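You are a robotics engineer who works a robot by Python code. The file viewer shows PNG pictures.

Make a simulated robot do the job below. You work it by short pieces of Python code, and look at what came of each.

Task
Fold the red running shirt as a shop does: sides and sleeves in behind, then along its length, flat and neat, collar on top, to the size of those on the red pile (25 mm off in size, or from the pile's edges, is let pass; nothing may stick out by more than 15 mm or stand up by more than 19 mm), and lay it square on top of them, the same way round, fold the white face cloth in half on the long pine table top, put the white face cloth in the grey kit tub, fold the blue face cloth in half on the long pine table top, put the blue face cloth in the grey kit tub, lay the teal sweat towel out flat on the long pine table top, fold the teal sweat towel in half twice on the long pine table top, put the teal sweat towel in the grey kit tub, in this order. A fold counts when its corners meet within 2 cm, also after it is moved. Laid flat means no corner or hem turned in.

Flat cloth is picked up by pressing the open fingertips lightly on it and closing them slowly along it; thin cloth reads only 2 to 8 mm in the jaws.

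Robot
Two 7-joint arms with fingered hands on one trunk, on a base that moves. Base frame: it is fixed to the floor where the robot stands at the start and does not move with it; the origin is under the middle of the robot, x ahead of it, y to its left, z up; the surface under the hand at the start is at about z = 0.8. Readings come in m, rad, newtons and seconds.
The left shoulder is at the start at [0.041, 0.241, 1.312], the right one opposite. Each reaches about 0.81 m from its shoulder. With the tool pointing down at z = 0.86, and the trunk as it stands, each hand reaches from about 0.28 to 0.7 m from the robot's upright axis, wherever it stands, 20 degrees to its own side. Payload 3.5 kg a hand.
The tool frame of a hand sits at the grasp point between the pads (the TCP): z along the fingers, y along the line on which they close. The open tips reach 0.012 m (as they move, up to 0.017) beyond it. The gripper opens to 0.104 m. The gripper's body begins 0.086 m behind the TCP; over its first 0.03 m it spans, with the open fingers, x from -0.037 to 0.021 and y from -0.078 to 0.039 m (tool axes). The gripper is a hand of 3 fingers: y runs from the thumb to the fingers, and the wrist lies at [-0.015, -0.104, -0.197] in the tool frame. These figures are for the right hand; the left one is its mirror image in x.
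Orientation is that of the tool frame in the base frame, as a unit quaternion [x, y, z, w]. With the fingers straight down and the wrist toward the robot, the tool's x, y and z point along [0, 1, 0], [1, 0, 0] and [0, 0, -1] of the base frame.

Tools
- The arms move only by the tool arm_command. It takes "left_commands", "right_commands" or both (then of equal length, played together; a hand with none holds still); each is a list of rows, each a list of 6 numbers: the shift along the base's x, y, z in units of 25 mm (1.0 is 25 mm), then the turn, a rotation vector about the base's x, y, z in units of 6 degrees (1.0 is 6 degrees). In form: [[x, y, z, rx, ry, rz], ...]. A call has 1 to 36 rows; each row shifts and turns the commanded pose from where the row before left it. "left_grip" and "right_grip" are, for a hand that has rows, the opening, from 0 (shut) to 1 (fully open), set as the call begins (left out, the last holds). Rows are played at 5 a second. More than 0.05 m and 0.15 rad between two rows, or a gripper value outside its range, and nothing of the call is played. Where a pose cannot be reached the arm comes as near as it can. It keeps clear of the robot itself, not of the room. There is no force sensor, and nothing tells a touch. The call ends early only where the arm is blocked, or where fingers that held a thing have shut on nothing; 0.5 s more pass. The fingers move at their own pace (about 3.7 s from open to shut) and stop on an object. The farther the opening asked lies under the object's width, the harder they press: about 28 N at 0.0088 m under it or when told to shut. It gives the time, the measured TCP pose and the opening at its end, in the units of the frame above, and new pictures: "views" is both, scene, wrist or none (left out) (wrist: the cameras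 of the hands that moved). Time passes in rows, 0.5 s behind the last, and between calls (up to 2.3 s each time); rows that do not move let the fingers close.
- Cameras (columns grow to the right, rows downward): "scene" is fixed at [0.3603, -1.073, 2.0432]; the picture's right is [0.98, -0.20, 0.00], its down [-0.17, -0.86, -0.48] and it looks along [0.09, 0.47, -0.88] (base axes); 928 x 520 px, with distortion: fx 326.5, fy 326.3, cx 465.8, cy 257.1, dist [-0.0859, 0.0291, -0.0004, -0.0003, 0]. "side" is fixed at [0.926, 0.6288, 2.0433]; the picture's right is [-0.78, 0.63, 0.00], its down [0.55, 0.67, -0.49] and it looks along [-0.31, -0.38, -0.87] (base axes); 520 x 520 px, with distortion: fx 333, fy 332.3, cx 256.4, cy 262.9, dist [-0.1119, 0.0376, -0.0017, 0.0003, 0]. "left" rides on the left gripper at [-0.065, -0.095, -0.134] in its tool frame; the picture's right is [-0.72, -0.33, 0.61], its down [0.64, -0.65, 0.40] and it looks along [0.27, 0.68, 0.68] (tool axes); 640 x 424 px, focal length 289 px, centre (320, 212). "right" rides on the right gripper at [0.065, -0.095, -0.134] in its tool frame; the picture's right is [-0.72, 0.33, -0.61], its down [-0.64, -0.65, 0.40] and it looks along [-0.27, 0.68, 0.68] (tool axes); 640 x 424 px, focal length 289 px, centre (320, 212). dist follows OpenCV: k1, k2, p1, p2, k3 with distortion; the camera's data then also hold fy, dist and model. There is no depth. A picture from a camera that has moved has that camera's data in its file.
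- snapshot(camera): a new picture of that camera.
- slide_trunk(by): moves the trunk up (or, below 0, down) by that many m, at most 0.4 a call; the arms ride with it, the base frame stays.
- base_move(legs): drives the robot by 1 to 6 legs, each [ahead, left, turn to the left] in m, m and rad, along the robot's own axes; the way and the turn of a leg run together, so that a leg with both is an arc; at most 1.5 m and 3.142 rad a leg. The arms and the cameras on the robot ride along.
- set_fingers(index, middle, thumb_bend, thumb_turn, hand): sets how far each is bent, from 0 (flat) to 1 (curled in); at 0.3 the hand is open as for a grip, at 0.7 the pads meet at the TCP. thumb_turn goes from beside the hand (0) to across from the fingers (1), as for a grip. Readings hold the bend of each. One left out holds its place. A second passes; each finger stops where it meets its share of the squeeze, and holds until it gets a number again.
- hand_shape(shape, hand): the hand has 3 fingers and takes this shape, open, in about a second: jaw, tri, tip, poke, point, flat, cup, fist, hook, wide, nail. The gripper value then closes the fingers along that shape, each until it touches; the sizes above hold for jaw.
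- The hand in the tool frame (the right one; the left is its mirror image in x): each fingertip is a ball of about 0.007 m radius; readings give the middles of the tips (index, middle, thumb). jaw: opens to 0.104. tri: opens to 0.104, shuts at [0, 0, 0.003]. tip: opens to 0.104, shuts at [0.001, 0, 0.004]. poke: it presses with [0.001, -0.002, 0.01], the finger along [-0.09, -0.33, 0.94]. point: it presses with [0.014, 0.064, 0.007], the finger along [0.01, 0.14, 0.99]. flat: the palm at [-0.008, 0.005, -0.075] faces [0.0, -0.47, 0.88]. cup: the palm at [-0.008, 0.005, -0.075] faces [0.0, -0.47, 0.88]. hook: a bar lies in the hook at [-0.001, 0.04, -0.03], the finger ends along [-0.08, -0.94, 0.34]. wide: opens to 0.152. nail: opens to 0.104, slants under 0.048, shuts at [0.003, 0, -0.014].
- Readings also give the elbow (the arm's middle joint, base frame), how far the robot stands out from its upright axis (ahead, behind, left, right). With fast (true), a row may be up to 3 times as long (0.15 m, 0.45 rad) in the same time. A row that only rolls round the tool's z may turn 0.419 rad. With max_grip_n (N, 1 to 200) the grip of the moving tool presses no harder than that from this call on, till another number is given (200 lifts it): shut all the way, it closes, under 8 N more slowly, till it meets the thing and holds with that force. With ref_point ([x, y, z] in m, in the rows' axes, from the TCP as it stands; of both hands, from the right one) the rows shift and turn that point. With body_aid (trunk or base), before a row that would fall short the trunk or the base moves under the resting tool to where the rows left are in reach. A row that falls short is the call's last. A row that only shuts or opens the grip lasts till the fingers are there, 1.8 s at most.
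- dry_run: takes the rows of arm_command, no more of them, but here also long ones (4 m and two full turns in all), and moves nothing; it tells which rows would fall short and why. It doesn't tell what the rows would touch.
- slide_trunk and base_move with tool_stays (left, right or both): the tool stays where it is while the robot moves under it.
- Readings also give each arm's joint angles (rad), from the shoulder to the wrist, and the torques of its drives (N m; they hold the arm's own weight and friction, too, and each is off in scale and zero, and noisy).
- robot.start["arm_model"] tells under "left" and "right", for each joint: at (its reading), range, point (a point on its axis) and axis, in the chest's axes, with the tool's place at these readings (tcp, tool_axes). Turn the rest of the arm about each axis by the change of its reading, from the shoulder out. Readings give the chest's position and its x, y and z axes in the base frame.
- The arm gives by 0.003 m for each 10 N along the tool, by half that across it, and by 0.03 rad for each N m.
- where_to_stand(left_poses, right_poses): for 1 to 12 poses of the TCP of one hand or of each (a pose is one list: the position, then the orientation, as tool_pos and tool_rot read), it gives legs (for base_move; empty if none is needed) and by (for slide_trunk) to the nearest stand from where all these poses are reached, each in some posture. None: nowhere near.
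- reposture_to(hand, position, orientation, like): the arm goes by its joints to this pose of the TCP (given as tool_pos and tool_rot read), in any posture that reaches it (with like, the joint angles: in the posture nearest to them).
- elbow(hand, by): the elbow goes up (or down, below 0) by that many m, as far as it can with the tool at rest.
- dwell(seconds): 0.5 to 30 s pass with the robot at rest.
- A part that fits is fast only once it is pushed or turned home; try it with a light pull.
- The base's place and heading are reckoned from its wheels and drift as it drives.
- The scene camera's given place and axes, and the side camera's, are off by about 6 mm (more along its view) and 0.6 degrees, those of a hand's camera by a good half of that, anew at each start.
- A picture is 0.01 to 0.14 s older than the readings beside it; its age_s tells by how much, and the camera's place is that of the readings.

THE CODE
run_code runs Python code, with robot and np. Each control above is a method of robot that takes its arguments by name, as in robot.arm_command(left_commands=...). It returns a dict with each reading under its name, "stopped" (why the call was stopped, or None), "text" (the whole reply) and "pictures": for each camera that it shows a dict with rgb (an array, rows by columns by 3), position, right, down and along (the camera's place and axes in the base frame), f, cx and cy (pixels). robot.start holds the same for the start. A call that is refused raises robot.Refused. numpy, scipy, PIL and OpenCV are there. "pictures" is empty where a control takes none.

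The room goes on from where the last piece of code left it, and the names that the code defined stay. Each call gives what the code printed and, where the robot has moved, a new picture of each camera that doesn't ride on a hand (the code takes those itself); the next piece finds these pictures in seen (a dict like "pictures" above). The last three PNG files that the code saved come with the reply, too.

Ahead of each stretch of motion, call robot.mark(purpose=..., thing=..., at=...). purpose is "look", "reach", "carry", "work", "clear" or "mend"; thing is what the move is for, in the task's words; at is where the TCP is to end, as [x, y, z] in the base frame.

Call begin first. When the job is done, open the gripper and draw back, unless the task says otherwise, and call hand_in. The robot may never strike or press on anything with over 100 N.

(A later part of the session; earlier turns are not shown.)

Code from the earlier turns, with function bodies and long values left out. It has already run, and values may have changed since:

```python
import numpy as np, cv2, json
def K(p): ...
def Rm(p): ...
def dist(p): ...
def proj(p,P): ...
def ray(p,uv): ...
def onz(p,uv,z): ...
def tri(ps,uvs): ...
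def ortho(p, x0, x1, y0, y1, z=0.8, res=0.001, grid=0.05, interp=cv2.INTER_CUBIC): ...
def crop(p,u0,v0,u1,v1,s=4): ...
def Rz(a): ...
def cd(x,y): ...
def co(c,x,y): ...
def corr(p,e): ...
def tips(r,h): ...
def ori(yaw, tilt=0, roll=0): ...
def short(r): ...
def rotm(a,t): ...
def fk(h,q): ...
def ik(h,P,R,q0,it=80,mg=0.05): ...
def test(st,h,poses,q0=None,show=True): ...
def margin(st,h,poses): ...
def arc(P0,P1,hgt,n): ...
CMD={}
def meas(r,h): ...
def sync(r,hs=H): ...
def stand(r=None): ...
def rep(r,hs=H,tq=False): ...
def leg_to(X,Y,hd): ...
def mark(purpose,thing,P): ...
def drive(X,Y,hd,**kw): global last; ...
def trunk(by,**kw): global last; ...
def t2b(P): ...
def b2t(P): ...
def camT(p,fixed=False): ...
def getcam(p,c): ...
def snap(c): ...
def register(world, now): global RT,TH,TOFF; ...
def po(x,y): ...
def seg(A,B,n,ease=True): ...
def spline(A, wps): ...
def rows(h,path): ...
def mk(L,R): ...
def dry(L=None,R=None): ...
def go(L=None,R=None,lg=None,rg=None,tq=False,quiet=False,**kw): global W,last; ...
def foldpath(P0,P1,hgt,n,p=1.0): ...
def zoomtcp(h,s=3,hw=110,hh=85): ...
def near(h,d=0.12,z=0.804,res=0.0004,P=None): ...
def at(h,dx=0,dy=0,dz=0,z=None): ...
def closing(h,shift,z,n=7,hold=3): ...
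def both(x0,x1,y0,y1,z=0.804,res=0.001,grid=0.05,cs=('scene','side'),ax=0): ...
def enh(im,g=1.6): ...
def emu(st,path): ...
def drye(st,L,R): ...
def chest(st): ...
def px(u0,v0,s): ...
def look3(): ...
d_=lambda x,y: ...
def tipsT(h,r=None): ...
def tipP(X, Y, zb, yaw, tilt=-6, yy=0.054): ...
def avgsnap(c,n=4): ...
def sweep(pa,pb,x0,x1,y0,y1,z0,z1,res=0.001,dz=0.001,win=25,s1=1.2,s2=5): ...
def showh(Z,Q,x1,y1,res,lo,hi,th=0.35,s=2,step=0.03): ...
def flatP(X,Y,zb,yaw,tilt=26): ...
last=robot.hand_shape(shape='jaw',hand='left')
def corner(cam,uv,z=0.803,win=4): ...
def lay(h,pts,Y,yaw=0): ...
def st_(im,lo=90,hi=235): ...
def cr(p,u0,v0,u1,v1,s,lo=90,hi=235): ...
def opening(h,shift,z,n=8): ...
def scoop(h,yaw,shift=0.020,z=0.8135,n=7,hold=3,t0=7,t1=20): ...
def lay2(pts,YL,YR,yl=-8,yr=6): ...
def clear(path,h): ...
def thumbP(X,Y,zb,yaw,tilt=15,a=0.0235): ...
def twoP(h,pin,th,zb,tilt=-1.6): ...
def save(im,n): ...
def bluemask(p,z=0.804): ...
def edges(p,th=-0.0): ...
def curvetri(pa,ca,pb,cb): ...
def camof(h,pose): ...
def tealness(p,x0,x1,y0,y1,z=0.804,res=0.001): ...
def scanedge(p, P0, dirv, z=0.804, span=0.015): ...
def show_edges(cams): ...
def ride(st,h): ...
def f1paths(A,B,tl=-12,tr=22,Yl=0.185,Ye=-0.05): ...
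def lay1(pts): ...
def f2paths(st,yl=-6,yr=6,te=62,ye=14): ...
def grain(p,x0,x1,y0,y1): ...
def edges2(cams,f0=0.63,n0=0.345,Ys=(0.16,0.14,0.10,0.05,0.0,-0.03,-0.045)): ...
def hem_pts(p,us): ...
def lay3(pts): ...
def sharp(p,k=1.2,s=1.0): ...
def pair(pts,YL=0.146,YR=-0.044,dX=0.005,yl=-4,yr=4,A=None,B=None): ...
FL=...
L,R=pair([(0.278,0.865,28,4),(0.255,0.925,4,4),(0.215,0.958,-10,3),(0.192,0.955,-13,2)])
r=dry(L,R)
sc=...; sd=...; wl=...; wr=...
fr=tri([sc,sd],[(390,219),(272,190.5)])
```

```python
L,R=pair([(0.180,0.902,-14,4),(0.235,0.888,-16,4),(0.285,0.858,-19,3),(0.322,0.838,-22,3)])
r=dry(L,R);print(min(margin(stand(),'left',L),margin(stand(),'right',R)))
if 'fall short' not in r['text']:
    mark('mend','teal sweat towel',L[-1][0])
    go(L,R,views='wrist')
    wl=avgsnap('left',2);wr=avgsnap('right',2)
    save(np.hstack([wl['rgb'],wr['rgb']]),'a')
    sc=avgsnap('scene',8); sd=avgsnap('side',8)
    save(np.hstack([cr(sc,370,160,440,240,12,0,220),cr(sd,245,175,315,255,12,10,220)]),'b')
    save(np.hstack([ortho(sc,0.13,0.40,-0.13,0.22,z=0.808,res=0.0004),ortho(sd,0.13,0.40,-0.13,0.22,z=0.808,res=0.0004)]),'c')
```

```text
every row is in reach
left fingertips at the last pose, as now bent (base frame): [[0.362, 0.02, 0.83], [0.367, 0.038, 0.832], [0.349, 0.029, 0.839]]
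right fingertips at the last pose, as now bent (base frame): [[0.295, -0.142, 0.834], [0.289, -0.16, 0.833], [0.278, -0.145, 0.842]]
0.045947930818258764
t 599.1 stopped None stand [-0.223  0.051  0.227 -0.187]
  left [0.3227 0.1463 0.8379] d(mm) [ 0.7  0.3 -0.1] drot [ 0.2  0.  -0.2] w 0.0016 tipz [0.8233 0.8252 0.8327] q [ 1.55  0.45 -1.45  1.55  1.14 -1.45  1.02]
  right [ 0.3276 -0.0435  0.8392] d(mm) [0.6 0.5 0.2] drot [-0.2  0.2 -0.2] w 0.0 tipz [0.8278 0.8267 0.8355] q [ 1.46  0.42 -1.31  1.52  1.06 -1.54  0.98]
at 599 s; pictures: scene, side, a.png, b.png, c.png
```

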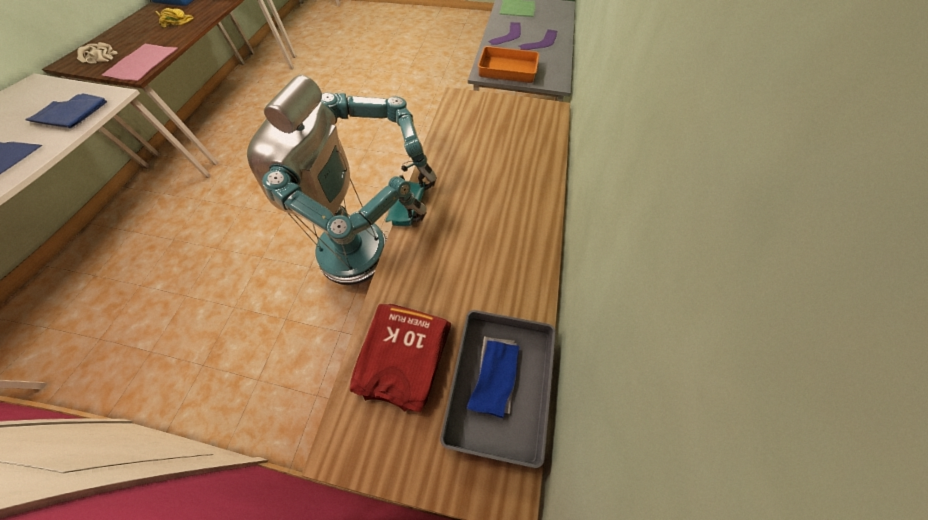

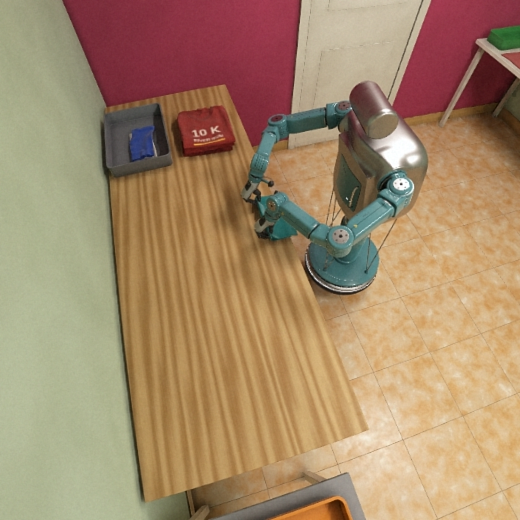

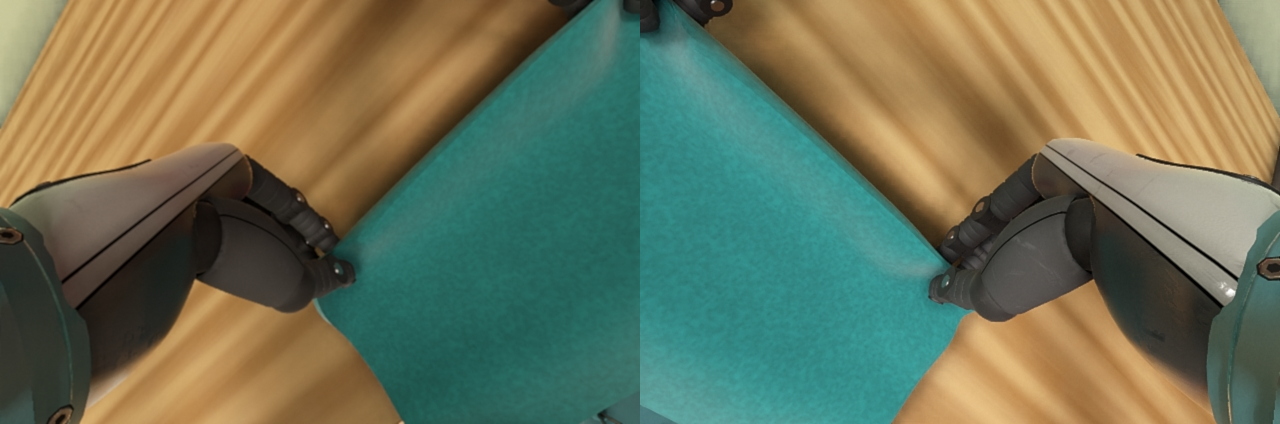

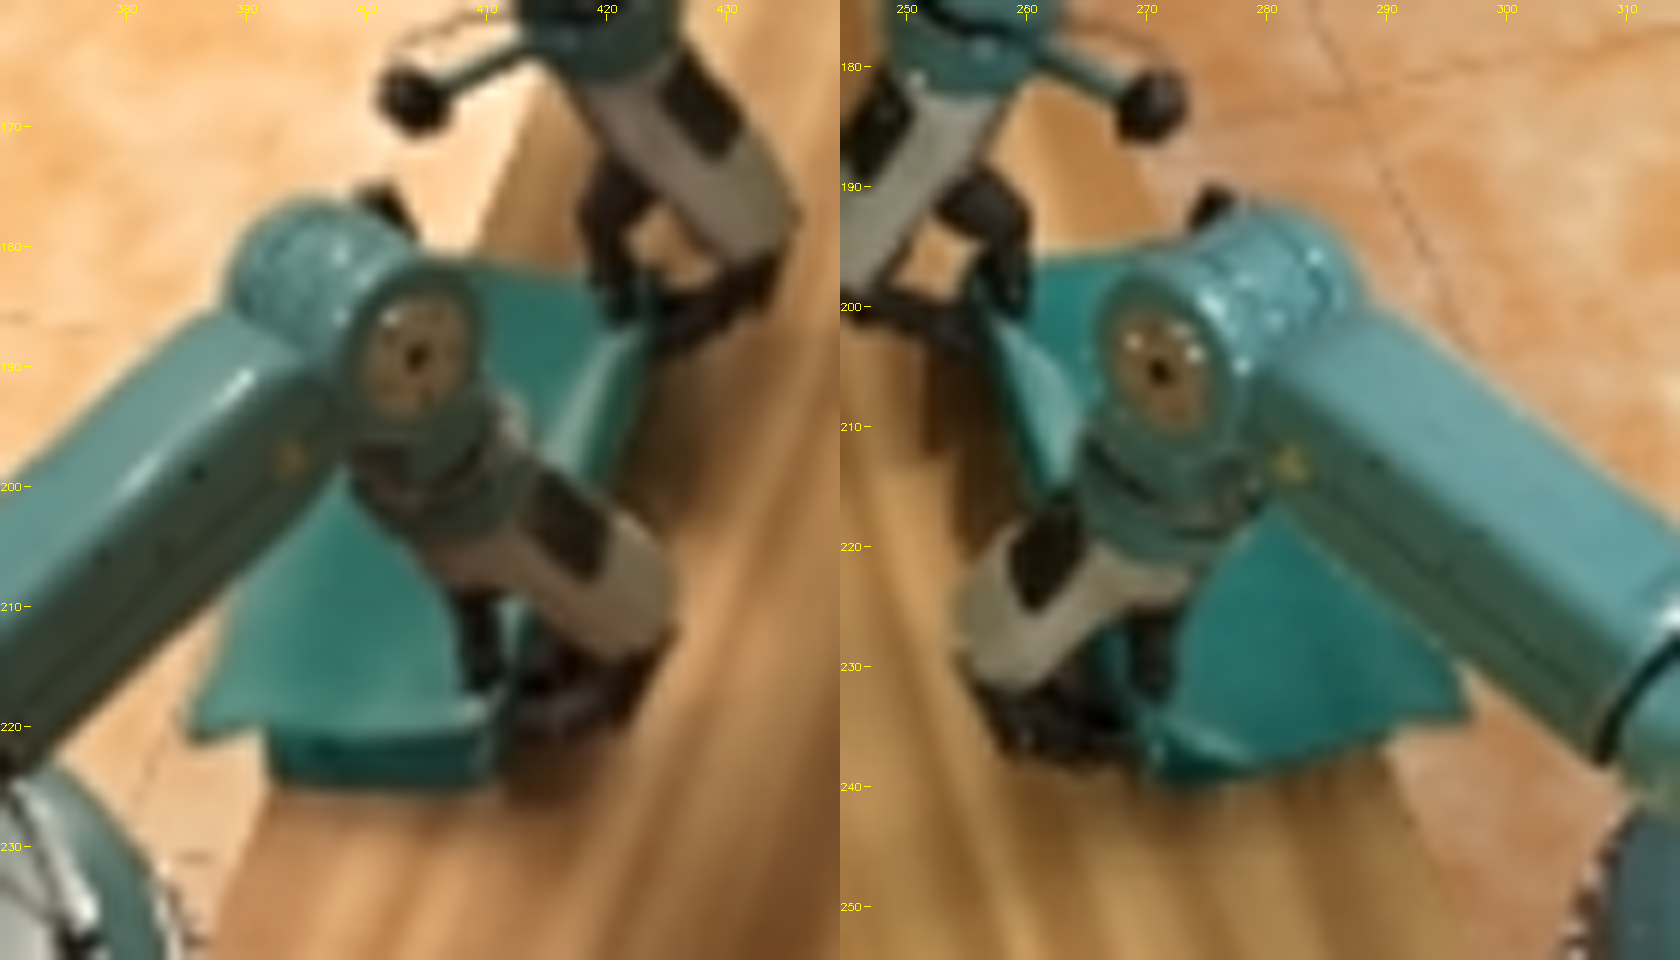

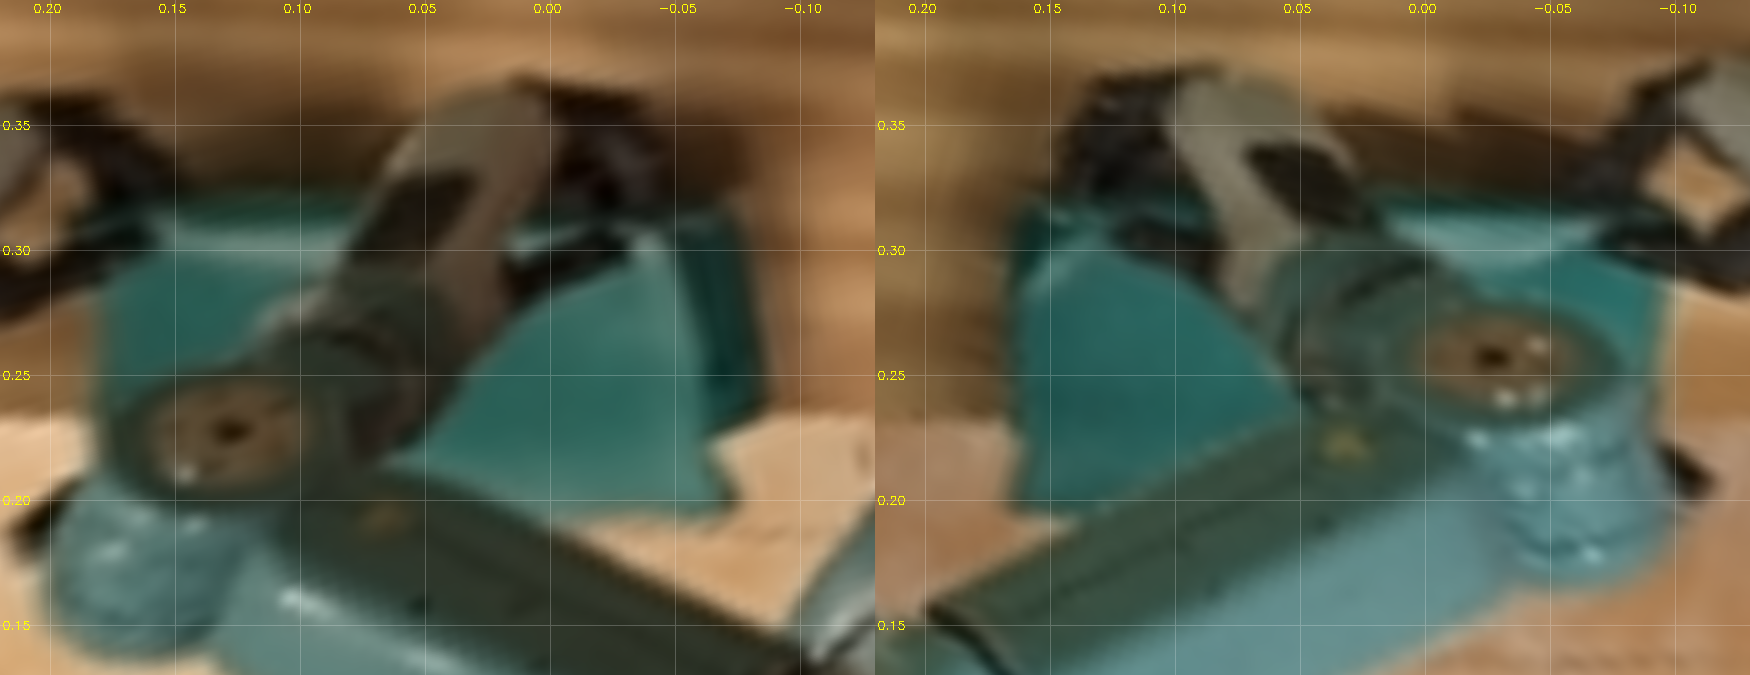

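```python
L,R=pair([(0.328,0.839,-22,3),(0.340,0.848,-20,4),(0.352,0.895,-2,4),(0.32,0.895,30,5),(0.235,0.872,56,5),(0.178,0.845,60,4),(0.168,0.818,60,3)])
r=dry(L,R);print(min(margin(stand(),'left',L),margin(stand(),'right',R)))
if 'fall short' not in r['text']:
    mark('mend','teal sweat towel',L[-1][0])
    try: go(L,R,0.40,0.40,views='wrist')
    except RuntimeError as e: print(e)
    wl=avgsnap('left',3);wr=avgsnap('right',3)
    save(np.hstack([wl['rgb'],wr['rgb']]),'a')
    sc=avgsnap('scene',8); sd=avgsnap('side',8)
    save(np.hstack([cr(sc,370,160,440,240,12,0,220),cr(sd,245,175,315,255,12,10,220)]),'b')
    save(np.hstack([ortho(sc,0.13,0.40,-0.13,0.22,z=0.808,res=0.0004),ortho(sd,0.13,0.40,-0.13,0.22,z=0.808,res=0.0004)]),'c')
```

```text
every row is in reach
left fingertips at the last pose, as now bent (base frame): [[0.22, 0.077, 0.825], [0.226, 0.093, 0.822], [0.211, 0.083, 0.81]]
right fingertips at the last pose, as now bent (base frame): [[0.156, -0.087, 0.819], [0.151, -0.104, 0.818], [0.144, -0.091, 0.803]]
0.03891905842493376
t 605.3 stopped None stand [-0.223  0.051  0.227 -0.186]
  left [0.169  0.1462 0.8179] d(mm) [ 1.   0.2 -0.1] drot [-0.1 -0.2  0.1] w 0.0419 tipz [0.8335 0.8327 0.7845] q [ 0.71  0.63 -1.85  2.14 -1.34 -1.7   1.7 ]
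  right [ 0.1744 -0.0434  0.819 ] d(mm) [1.4 0.6 0. ] drot [ 0.1 -0.   0.1] w 0.0419 tipz [0.8334 0.8346 0.7857] q [ 0.7   0.62 -1.82  2.14 -1.33 -1.68  1.69]
at 605 s; pictures: scene, side, a.png, b.png, c.png
```

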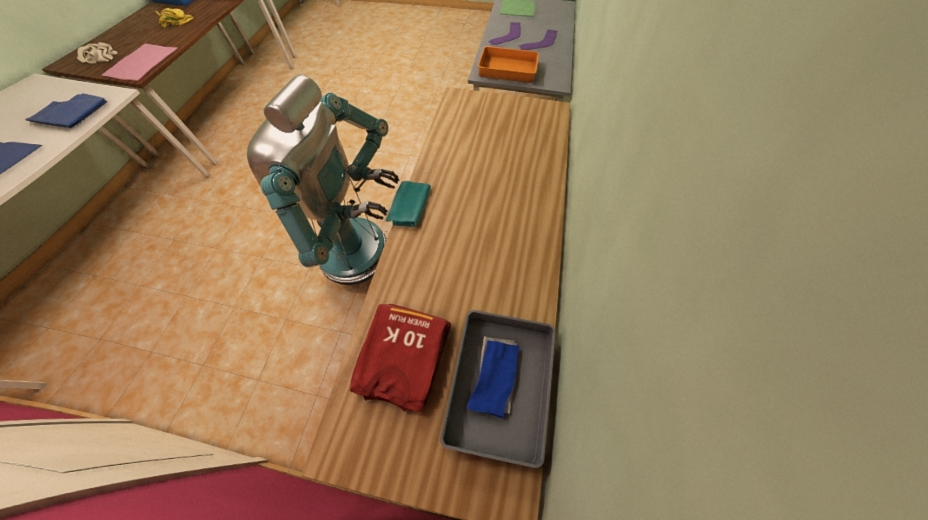

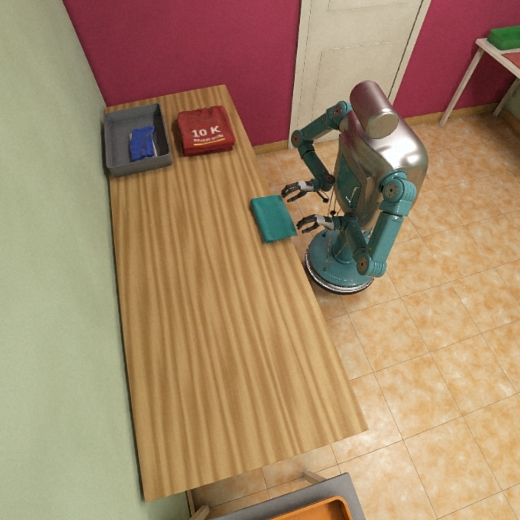

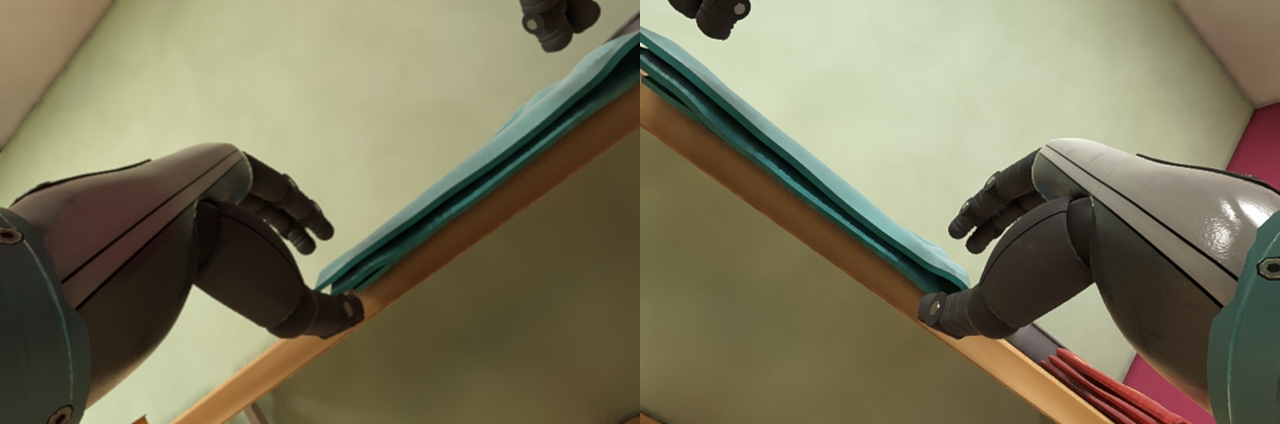

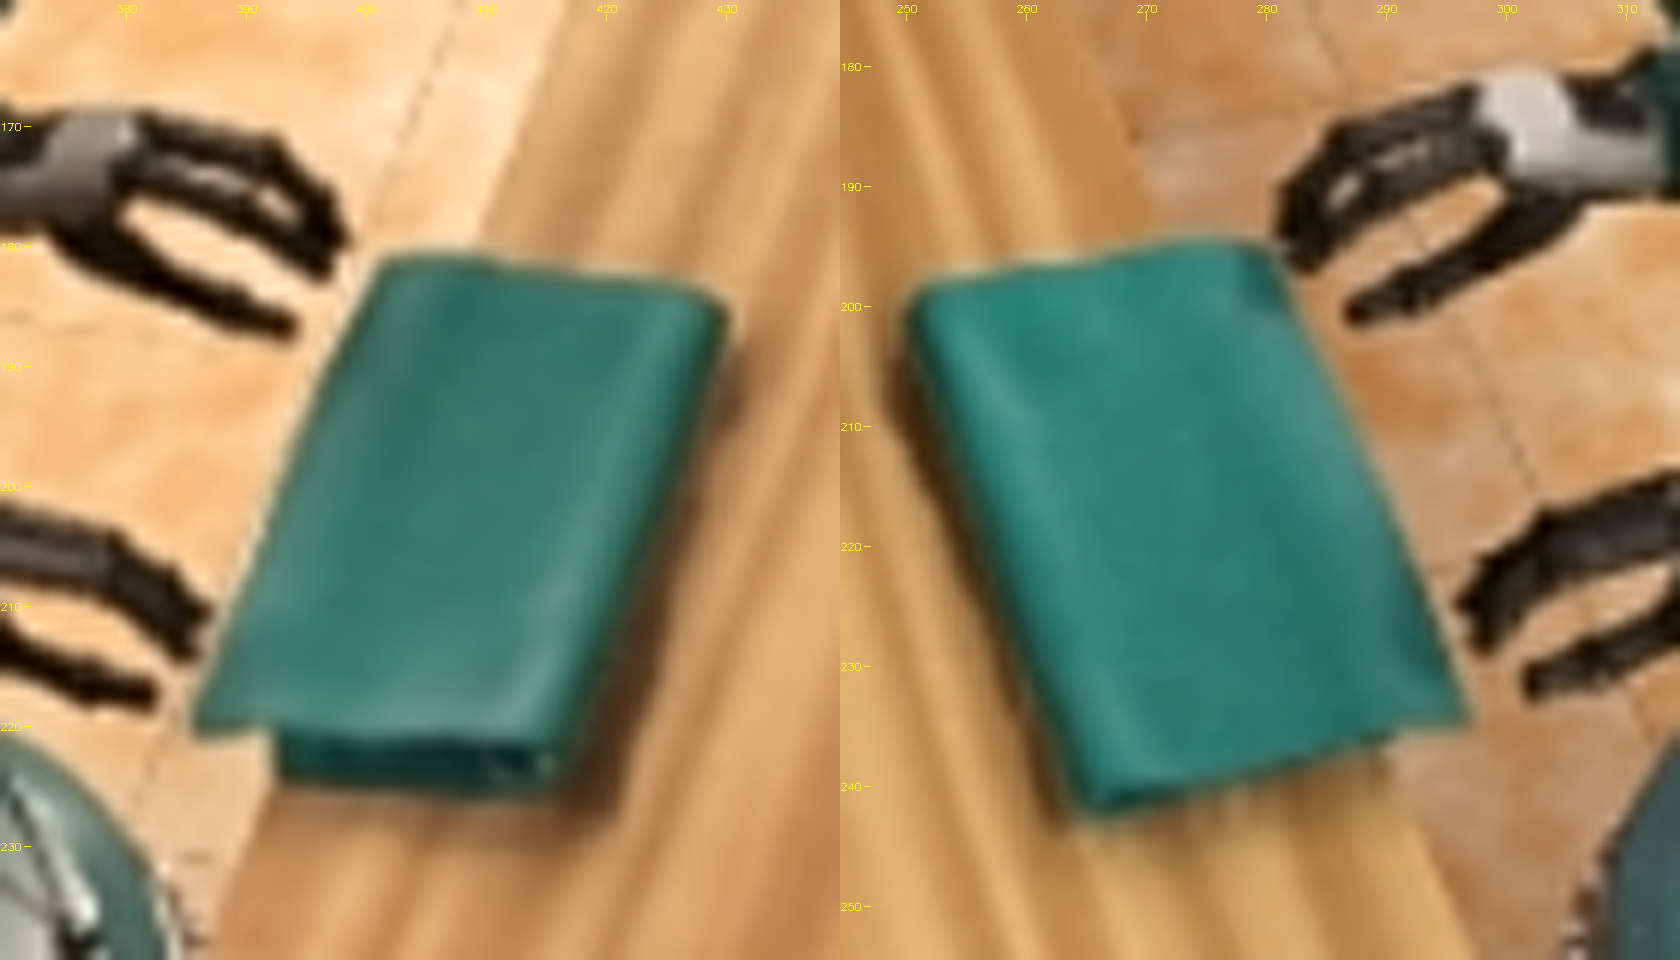

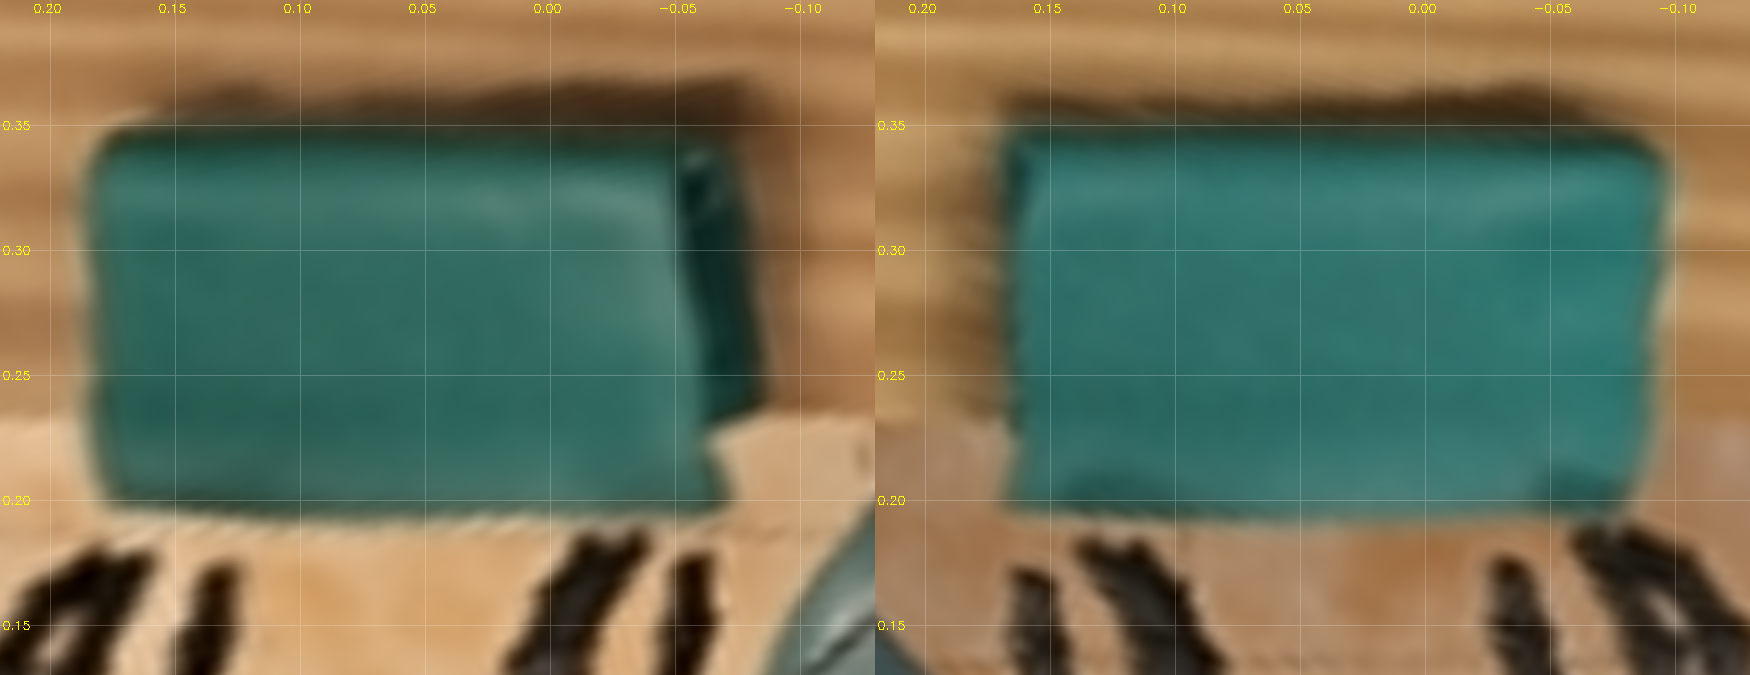

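```python
def front(p,X,y0,y1,z0,z1,res=0.00015,grid=0.01,lo=0,hi=170):
    ys=np.arange(y1,y0,-res);zs=np.arange(z1,z0,-res);Y,Z=np.meshgrid(ys,zs)
    uv=proj(p,np.c_[np.full(Y.size,X),Y.ravel(),Z.ravel()]).reshape(Y.shape+(2,)).astype(np.float32)
    im=cv2.remap(np.ascontiguousarray(p['rgb']).astype(np.float32),uv[...,0],uv[...,1],cv2.INTER_CUBIC)
    im=(255*np.clip((im-lo)/(hi-lo),0,1)**0.7).astype(np.uint8)
    for y in np.arange(np.ceil(y0/grid)*grid,y1,grid):
        c=int(round((y1-y)/res));cv2.line(im,(c,0),(c,8),(255,255,0),1);cv2.putText(im,'%.2f'%y,(c-16,20),0,0.38,(255,0,0),1)
    for z in np.arange(np.ceil(z0/grid)*grid,z1,grid):
        r=int(round((z1-z)/res));cv2.line(im,(0,r),(10,r),(255,255,0),1);cv2.putText(im,'%.2f'%z,(12,r+4),0,0.38,(255,0,0),1)
    return im
save(np.vstack([front(wl,0.197,-0.09,0.19,0.775,0.845),front(wr,0.197,-0.09,0.19,0.775,0.845)]),'a')
save(np.hstack([cr(wl,305,235,405,315,9,0,130),cr(wr,0,15,100,135,9,0,150)[:720]]),'b')
print(wl['position'],wr['position'])
```

```text
[-0.0014  0.0933  0.8021] [0.0083 0.0093 0.8045]
at 605 s; pictures: a.png, b.png
```

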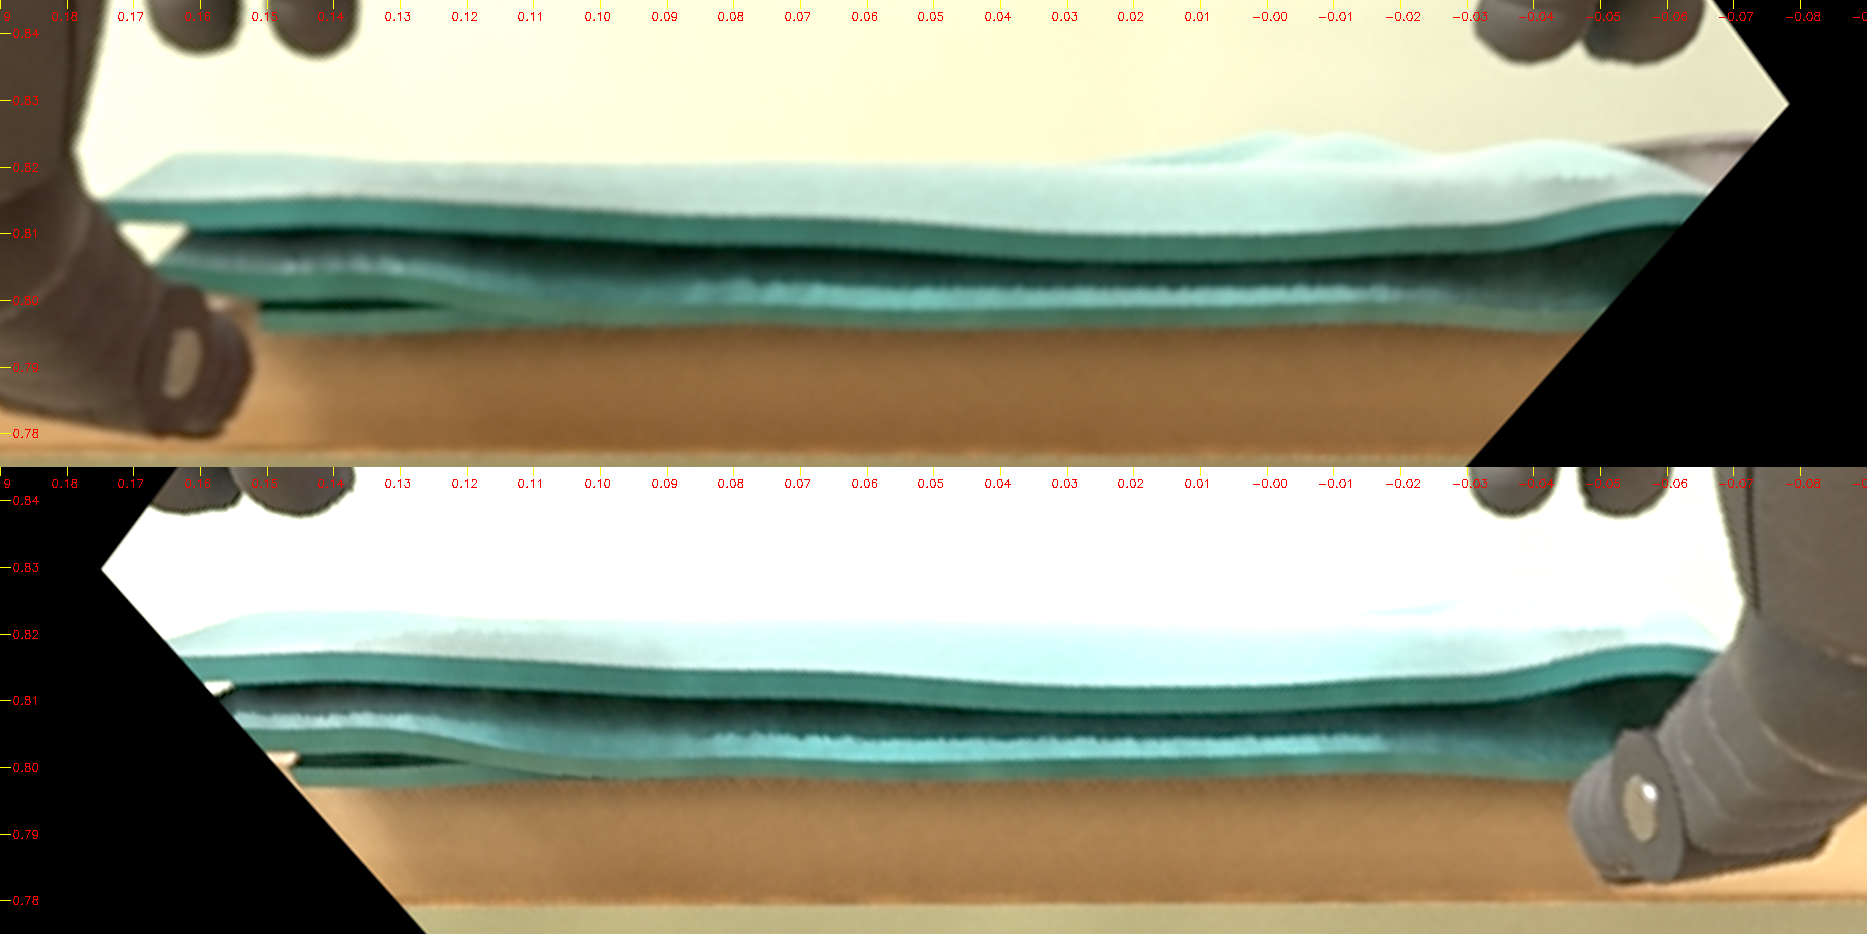

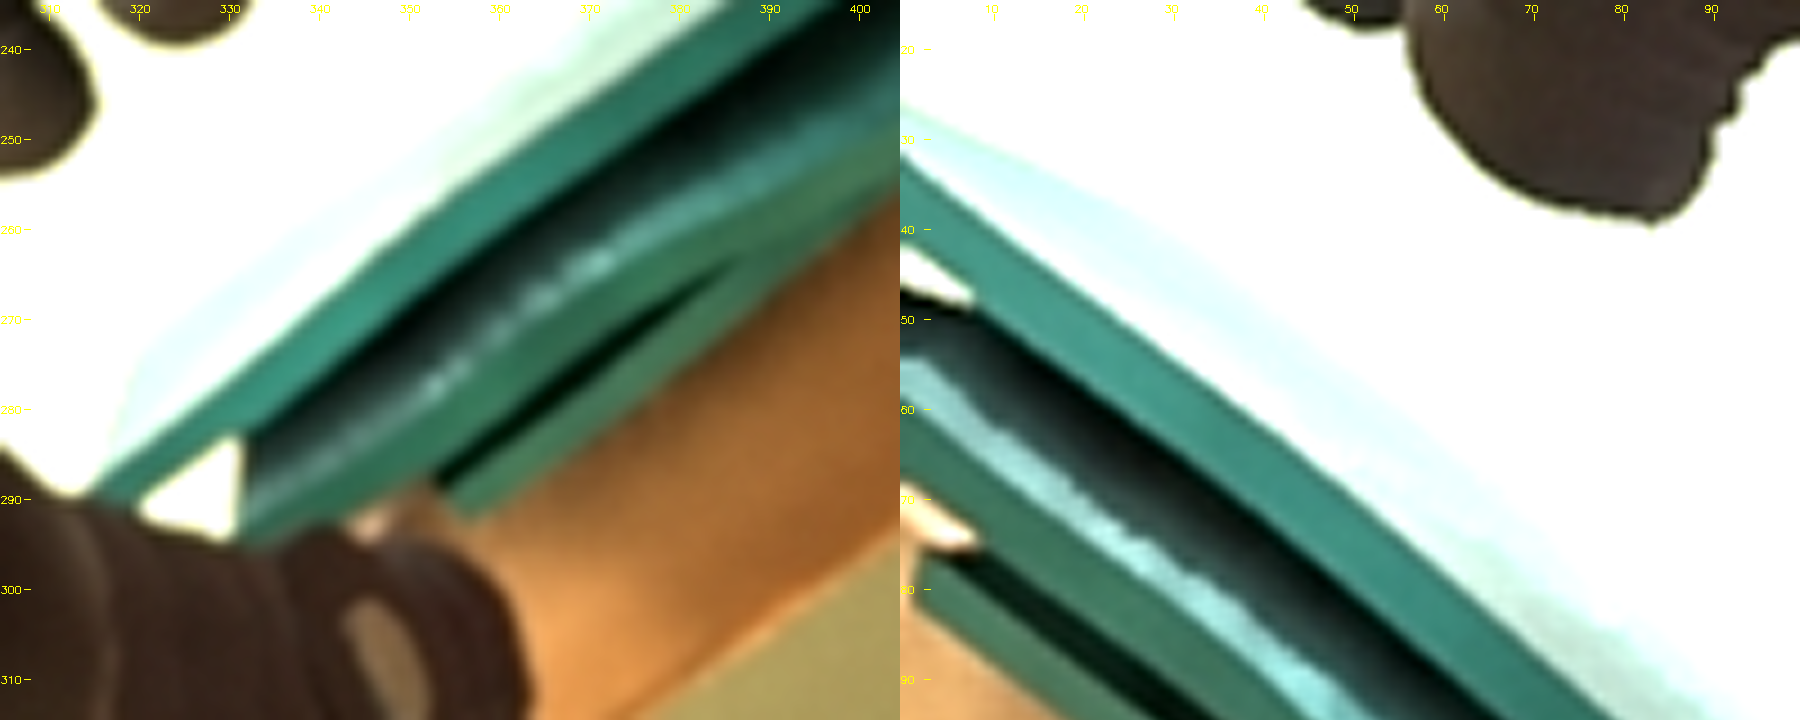

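```python
a33=0.0075+0.052*0.34
def th2(pts,A=None,B=None,a=a33,t=60,YL=0.146,YR=-0.044):
    L=spline(A or CMD['left'],[thumbP(XL,YL,zb,-4,t,a)+(n,) for XL,XR,zb,n in pts])
    R=spline(B or CMD['right'],[thumbP(XR,YR,zb,4,t,a)+(n,) for XL,XR,zb,n in pts])
    return L,R
L,R=th2([(0.180,0.183,0.777,3),(0.2010,0.204,0.778,3),(0.2015,0.205,0.806,4)])
print(L[-1][0],R[-1][0])
r=dry(L,R)
if 'fall short' not in r['text']:
    mark('reach','teal sweat towel',L[-1][0])
    go(L,R,0.34,0.34,views='wrist')
    wl=avgsnap('left',2);wr=avgsnap('right',2)
    save(np.vstack([front(wl,0.2,-0.09,0.19,0.775,0.855,hi=200),front(wr,0.2,-0.09,0.19,0.775,0.855,hi=220)]),'a')
    print(tips(last,'left'),tips(last,'right'))
```

```text
[0.2115 0.1453 0.8363] [ 0.215  -0.0433  0.8363]
every row is in reach
left fingertips at the last pose, as now bent (base frame): [[0.268, 0.057, 0.858], [0.276, 0.072, 0.858], [0.245, 0.075, 0.81]]
right fingertips at the last pose, as now bent (base frame): [[0.207, -0.106, 0.858], [0.202, -0.123, 0.858], [0.177, -0.103, 0.81]]
t 607.7 stopped None stand [-0.223  0.051  0.227 -0.186]
  left [0.2126 0.1455 0.8359] d(mm) [ 1.2  0.2 -0.4] drot [-0.   0.1  0.1] w 0.0338 tipz [0.8483 0.8492 0.8056] q [ 0.8   0.64 -1.78  2.15 -1.21 -1.63  1.7 ]
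  right [ 0.2157 -0.0428  0.836 ] d(mm) [ 0.7  0.5 -0.3] drot [0.1 0.2 0. ] w 0.0333 tipz [0.849  0.8486 0.8049] q [ 0.78  0.63 -1.75  2.15 -1.21 -1.62  1.69]
[[0.2276 0.1388 0.8553]
 [0.2297 0.1552 0.8562]
 [0.2025 0.1459 0.8126]] [[ 0.2307 -0.0363  0.856 ]
 [ 0.2322 -0.0519  0.8556]
 [ 0.205  -0.0432  0.8119]]
at 608 s; pictures: scene, side, a.png
```

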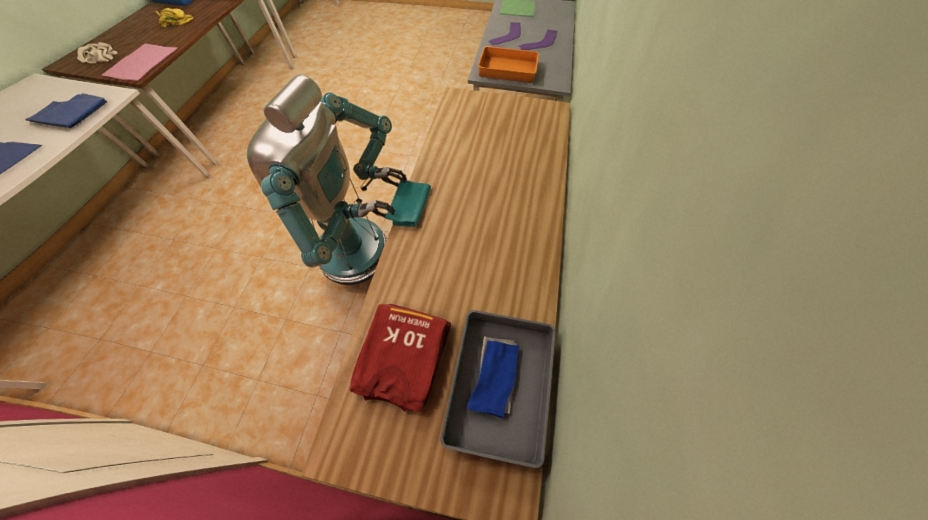

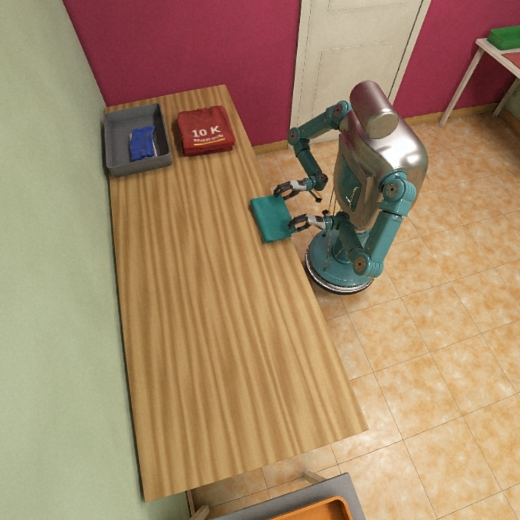

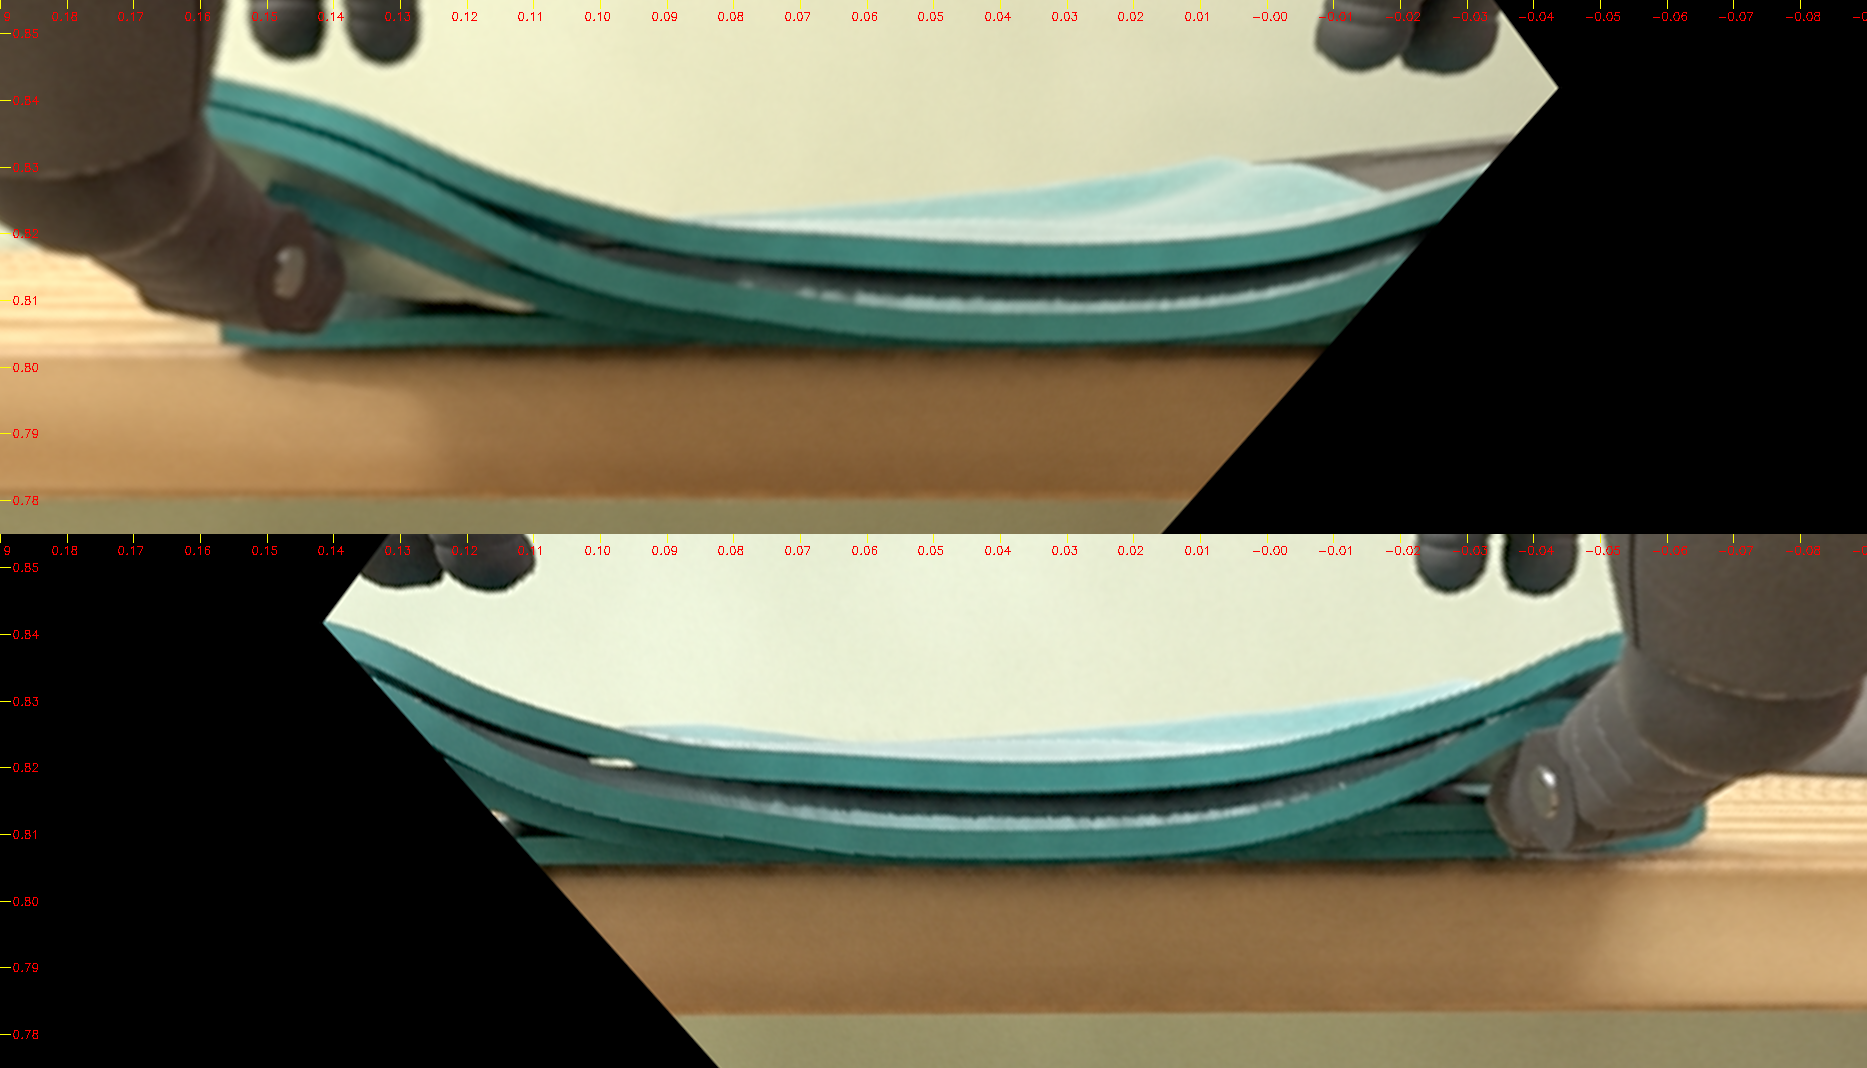

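```python
L=seg(CMD['left'],thumbP(0.1960,0.146,0.808,-4,60,a33),2)
mark('mend','teal sweat towel',L[-1][0])
go(L,None,views='wrist')
wl=avgsnap('left',2);wr=avgsnap('right',2)
save(np.vstack([front(wl,0.2,-0.09,0.19,0.775,0.855,hi=200),front(wr,0.2,-0.09,0.19,0.775,0.855,hi=220)]),'a')
sc=avgsnap('scene',8); sd=avgsnap('side',8)
save(np.hstack([cr(sharp(sd),275,215,305,245,30,0,200),cr(wl,290,220,390,320,9,0,150)]),'b')
print(tips(last,'left'))
```

```text
t 608.4 stopped None stand [-0.223  0.051  0.227 -0.186]
  left [0.2075 0.1456 0.8382] d(mm) [ 1.5  0.3 -0.1] drot [-0.  -0.2  0.1] w 0.0338 tipz [0.8507 0.8516 0.8079] q [ 0.79  0.64 -1.78  2.17 -1.23 -1.64  1.69]
[[0.2224 0.1389 0.8577]
 [0.2245 0.1553 0.8586]
 [0.1975 0.146  0.8149]]
at 608 s; pictures: scene, side, a.png, b.png
```

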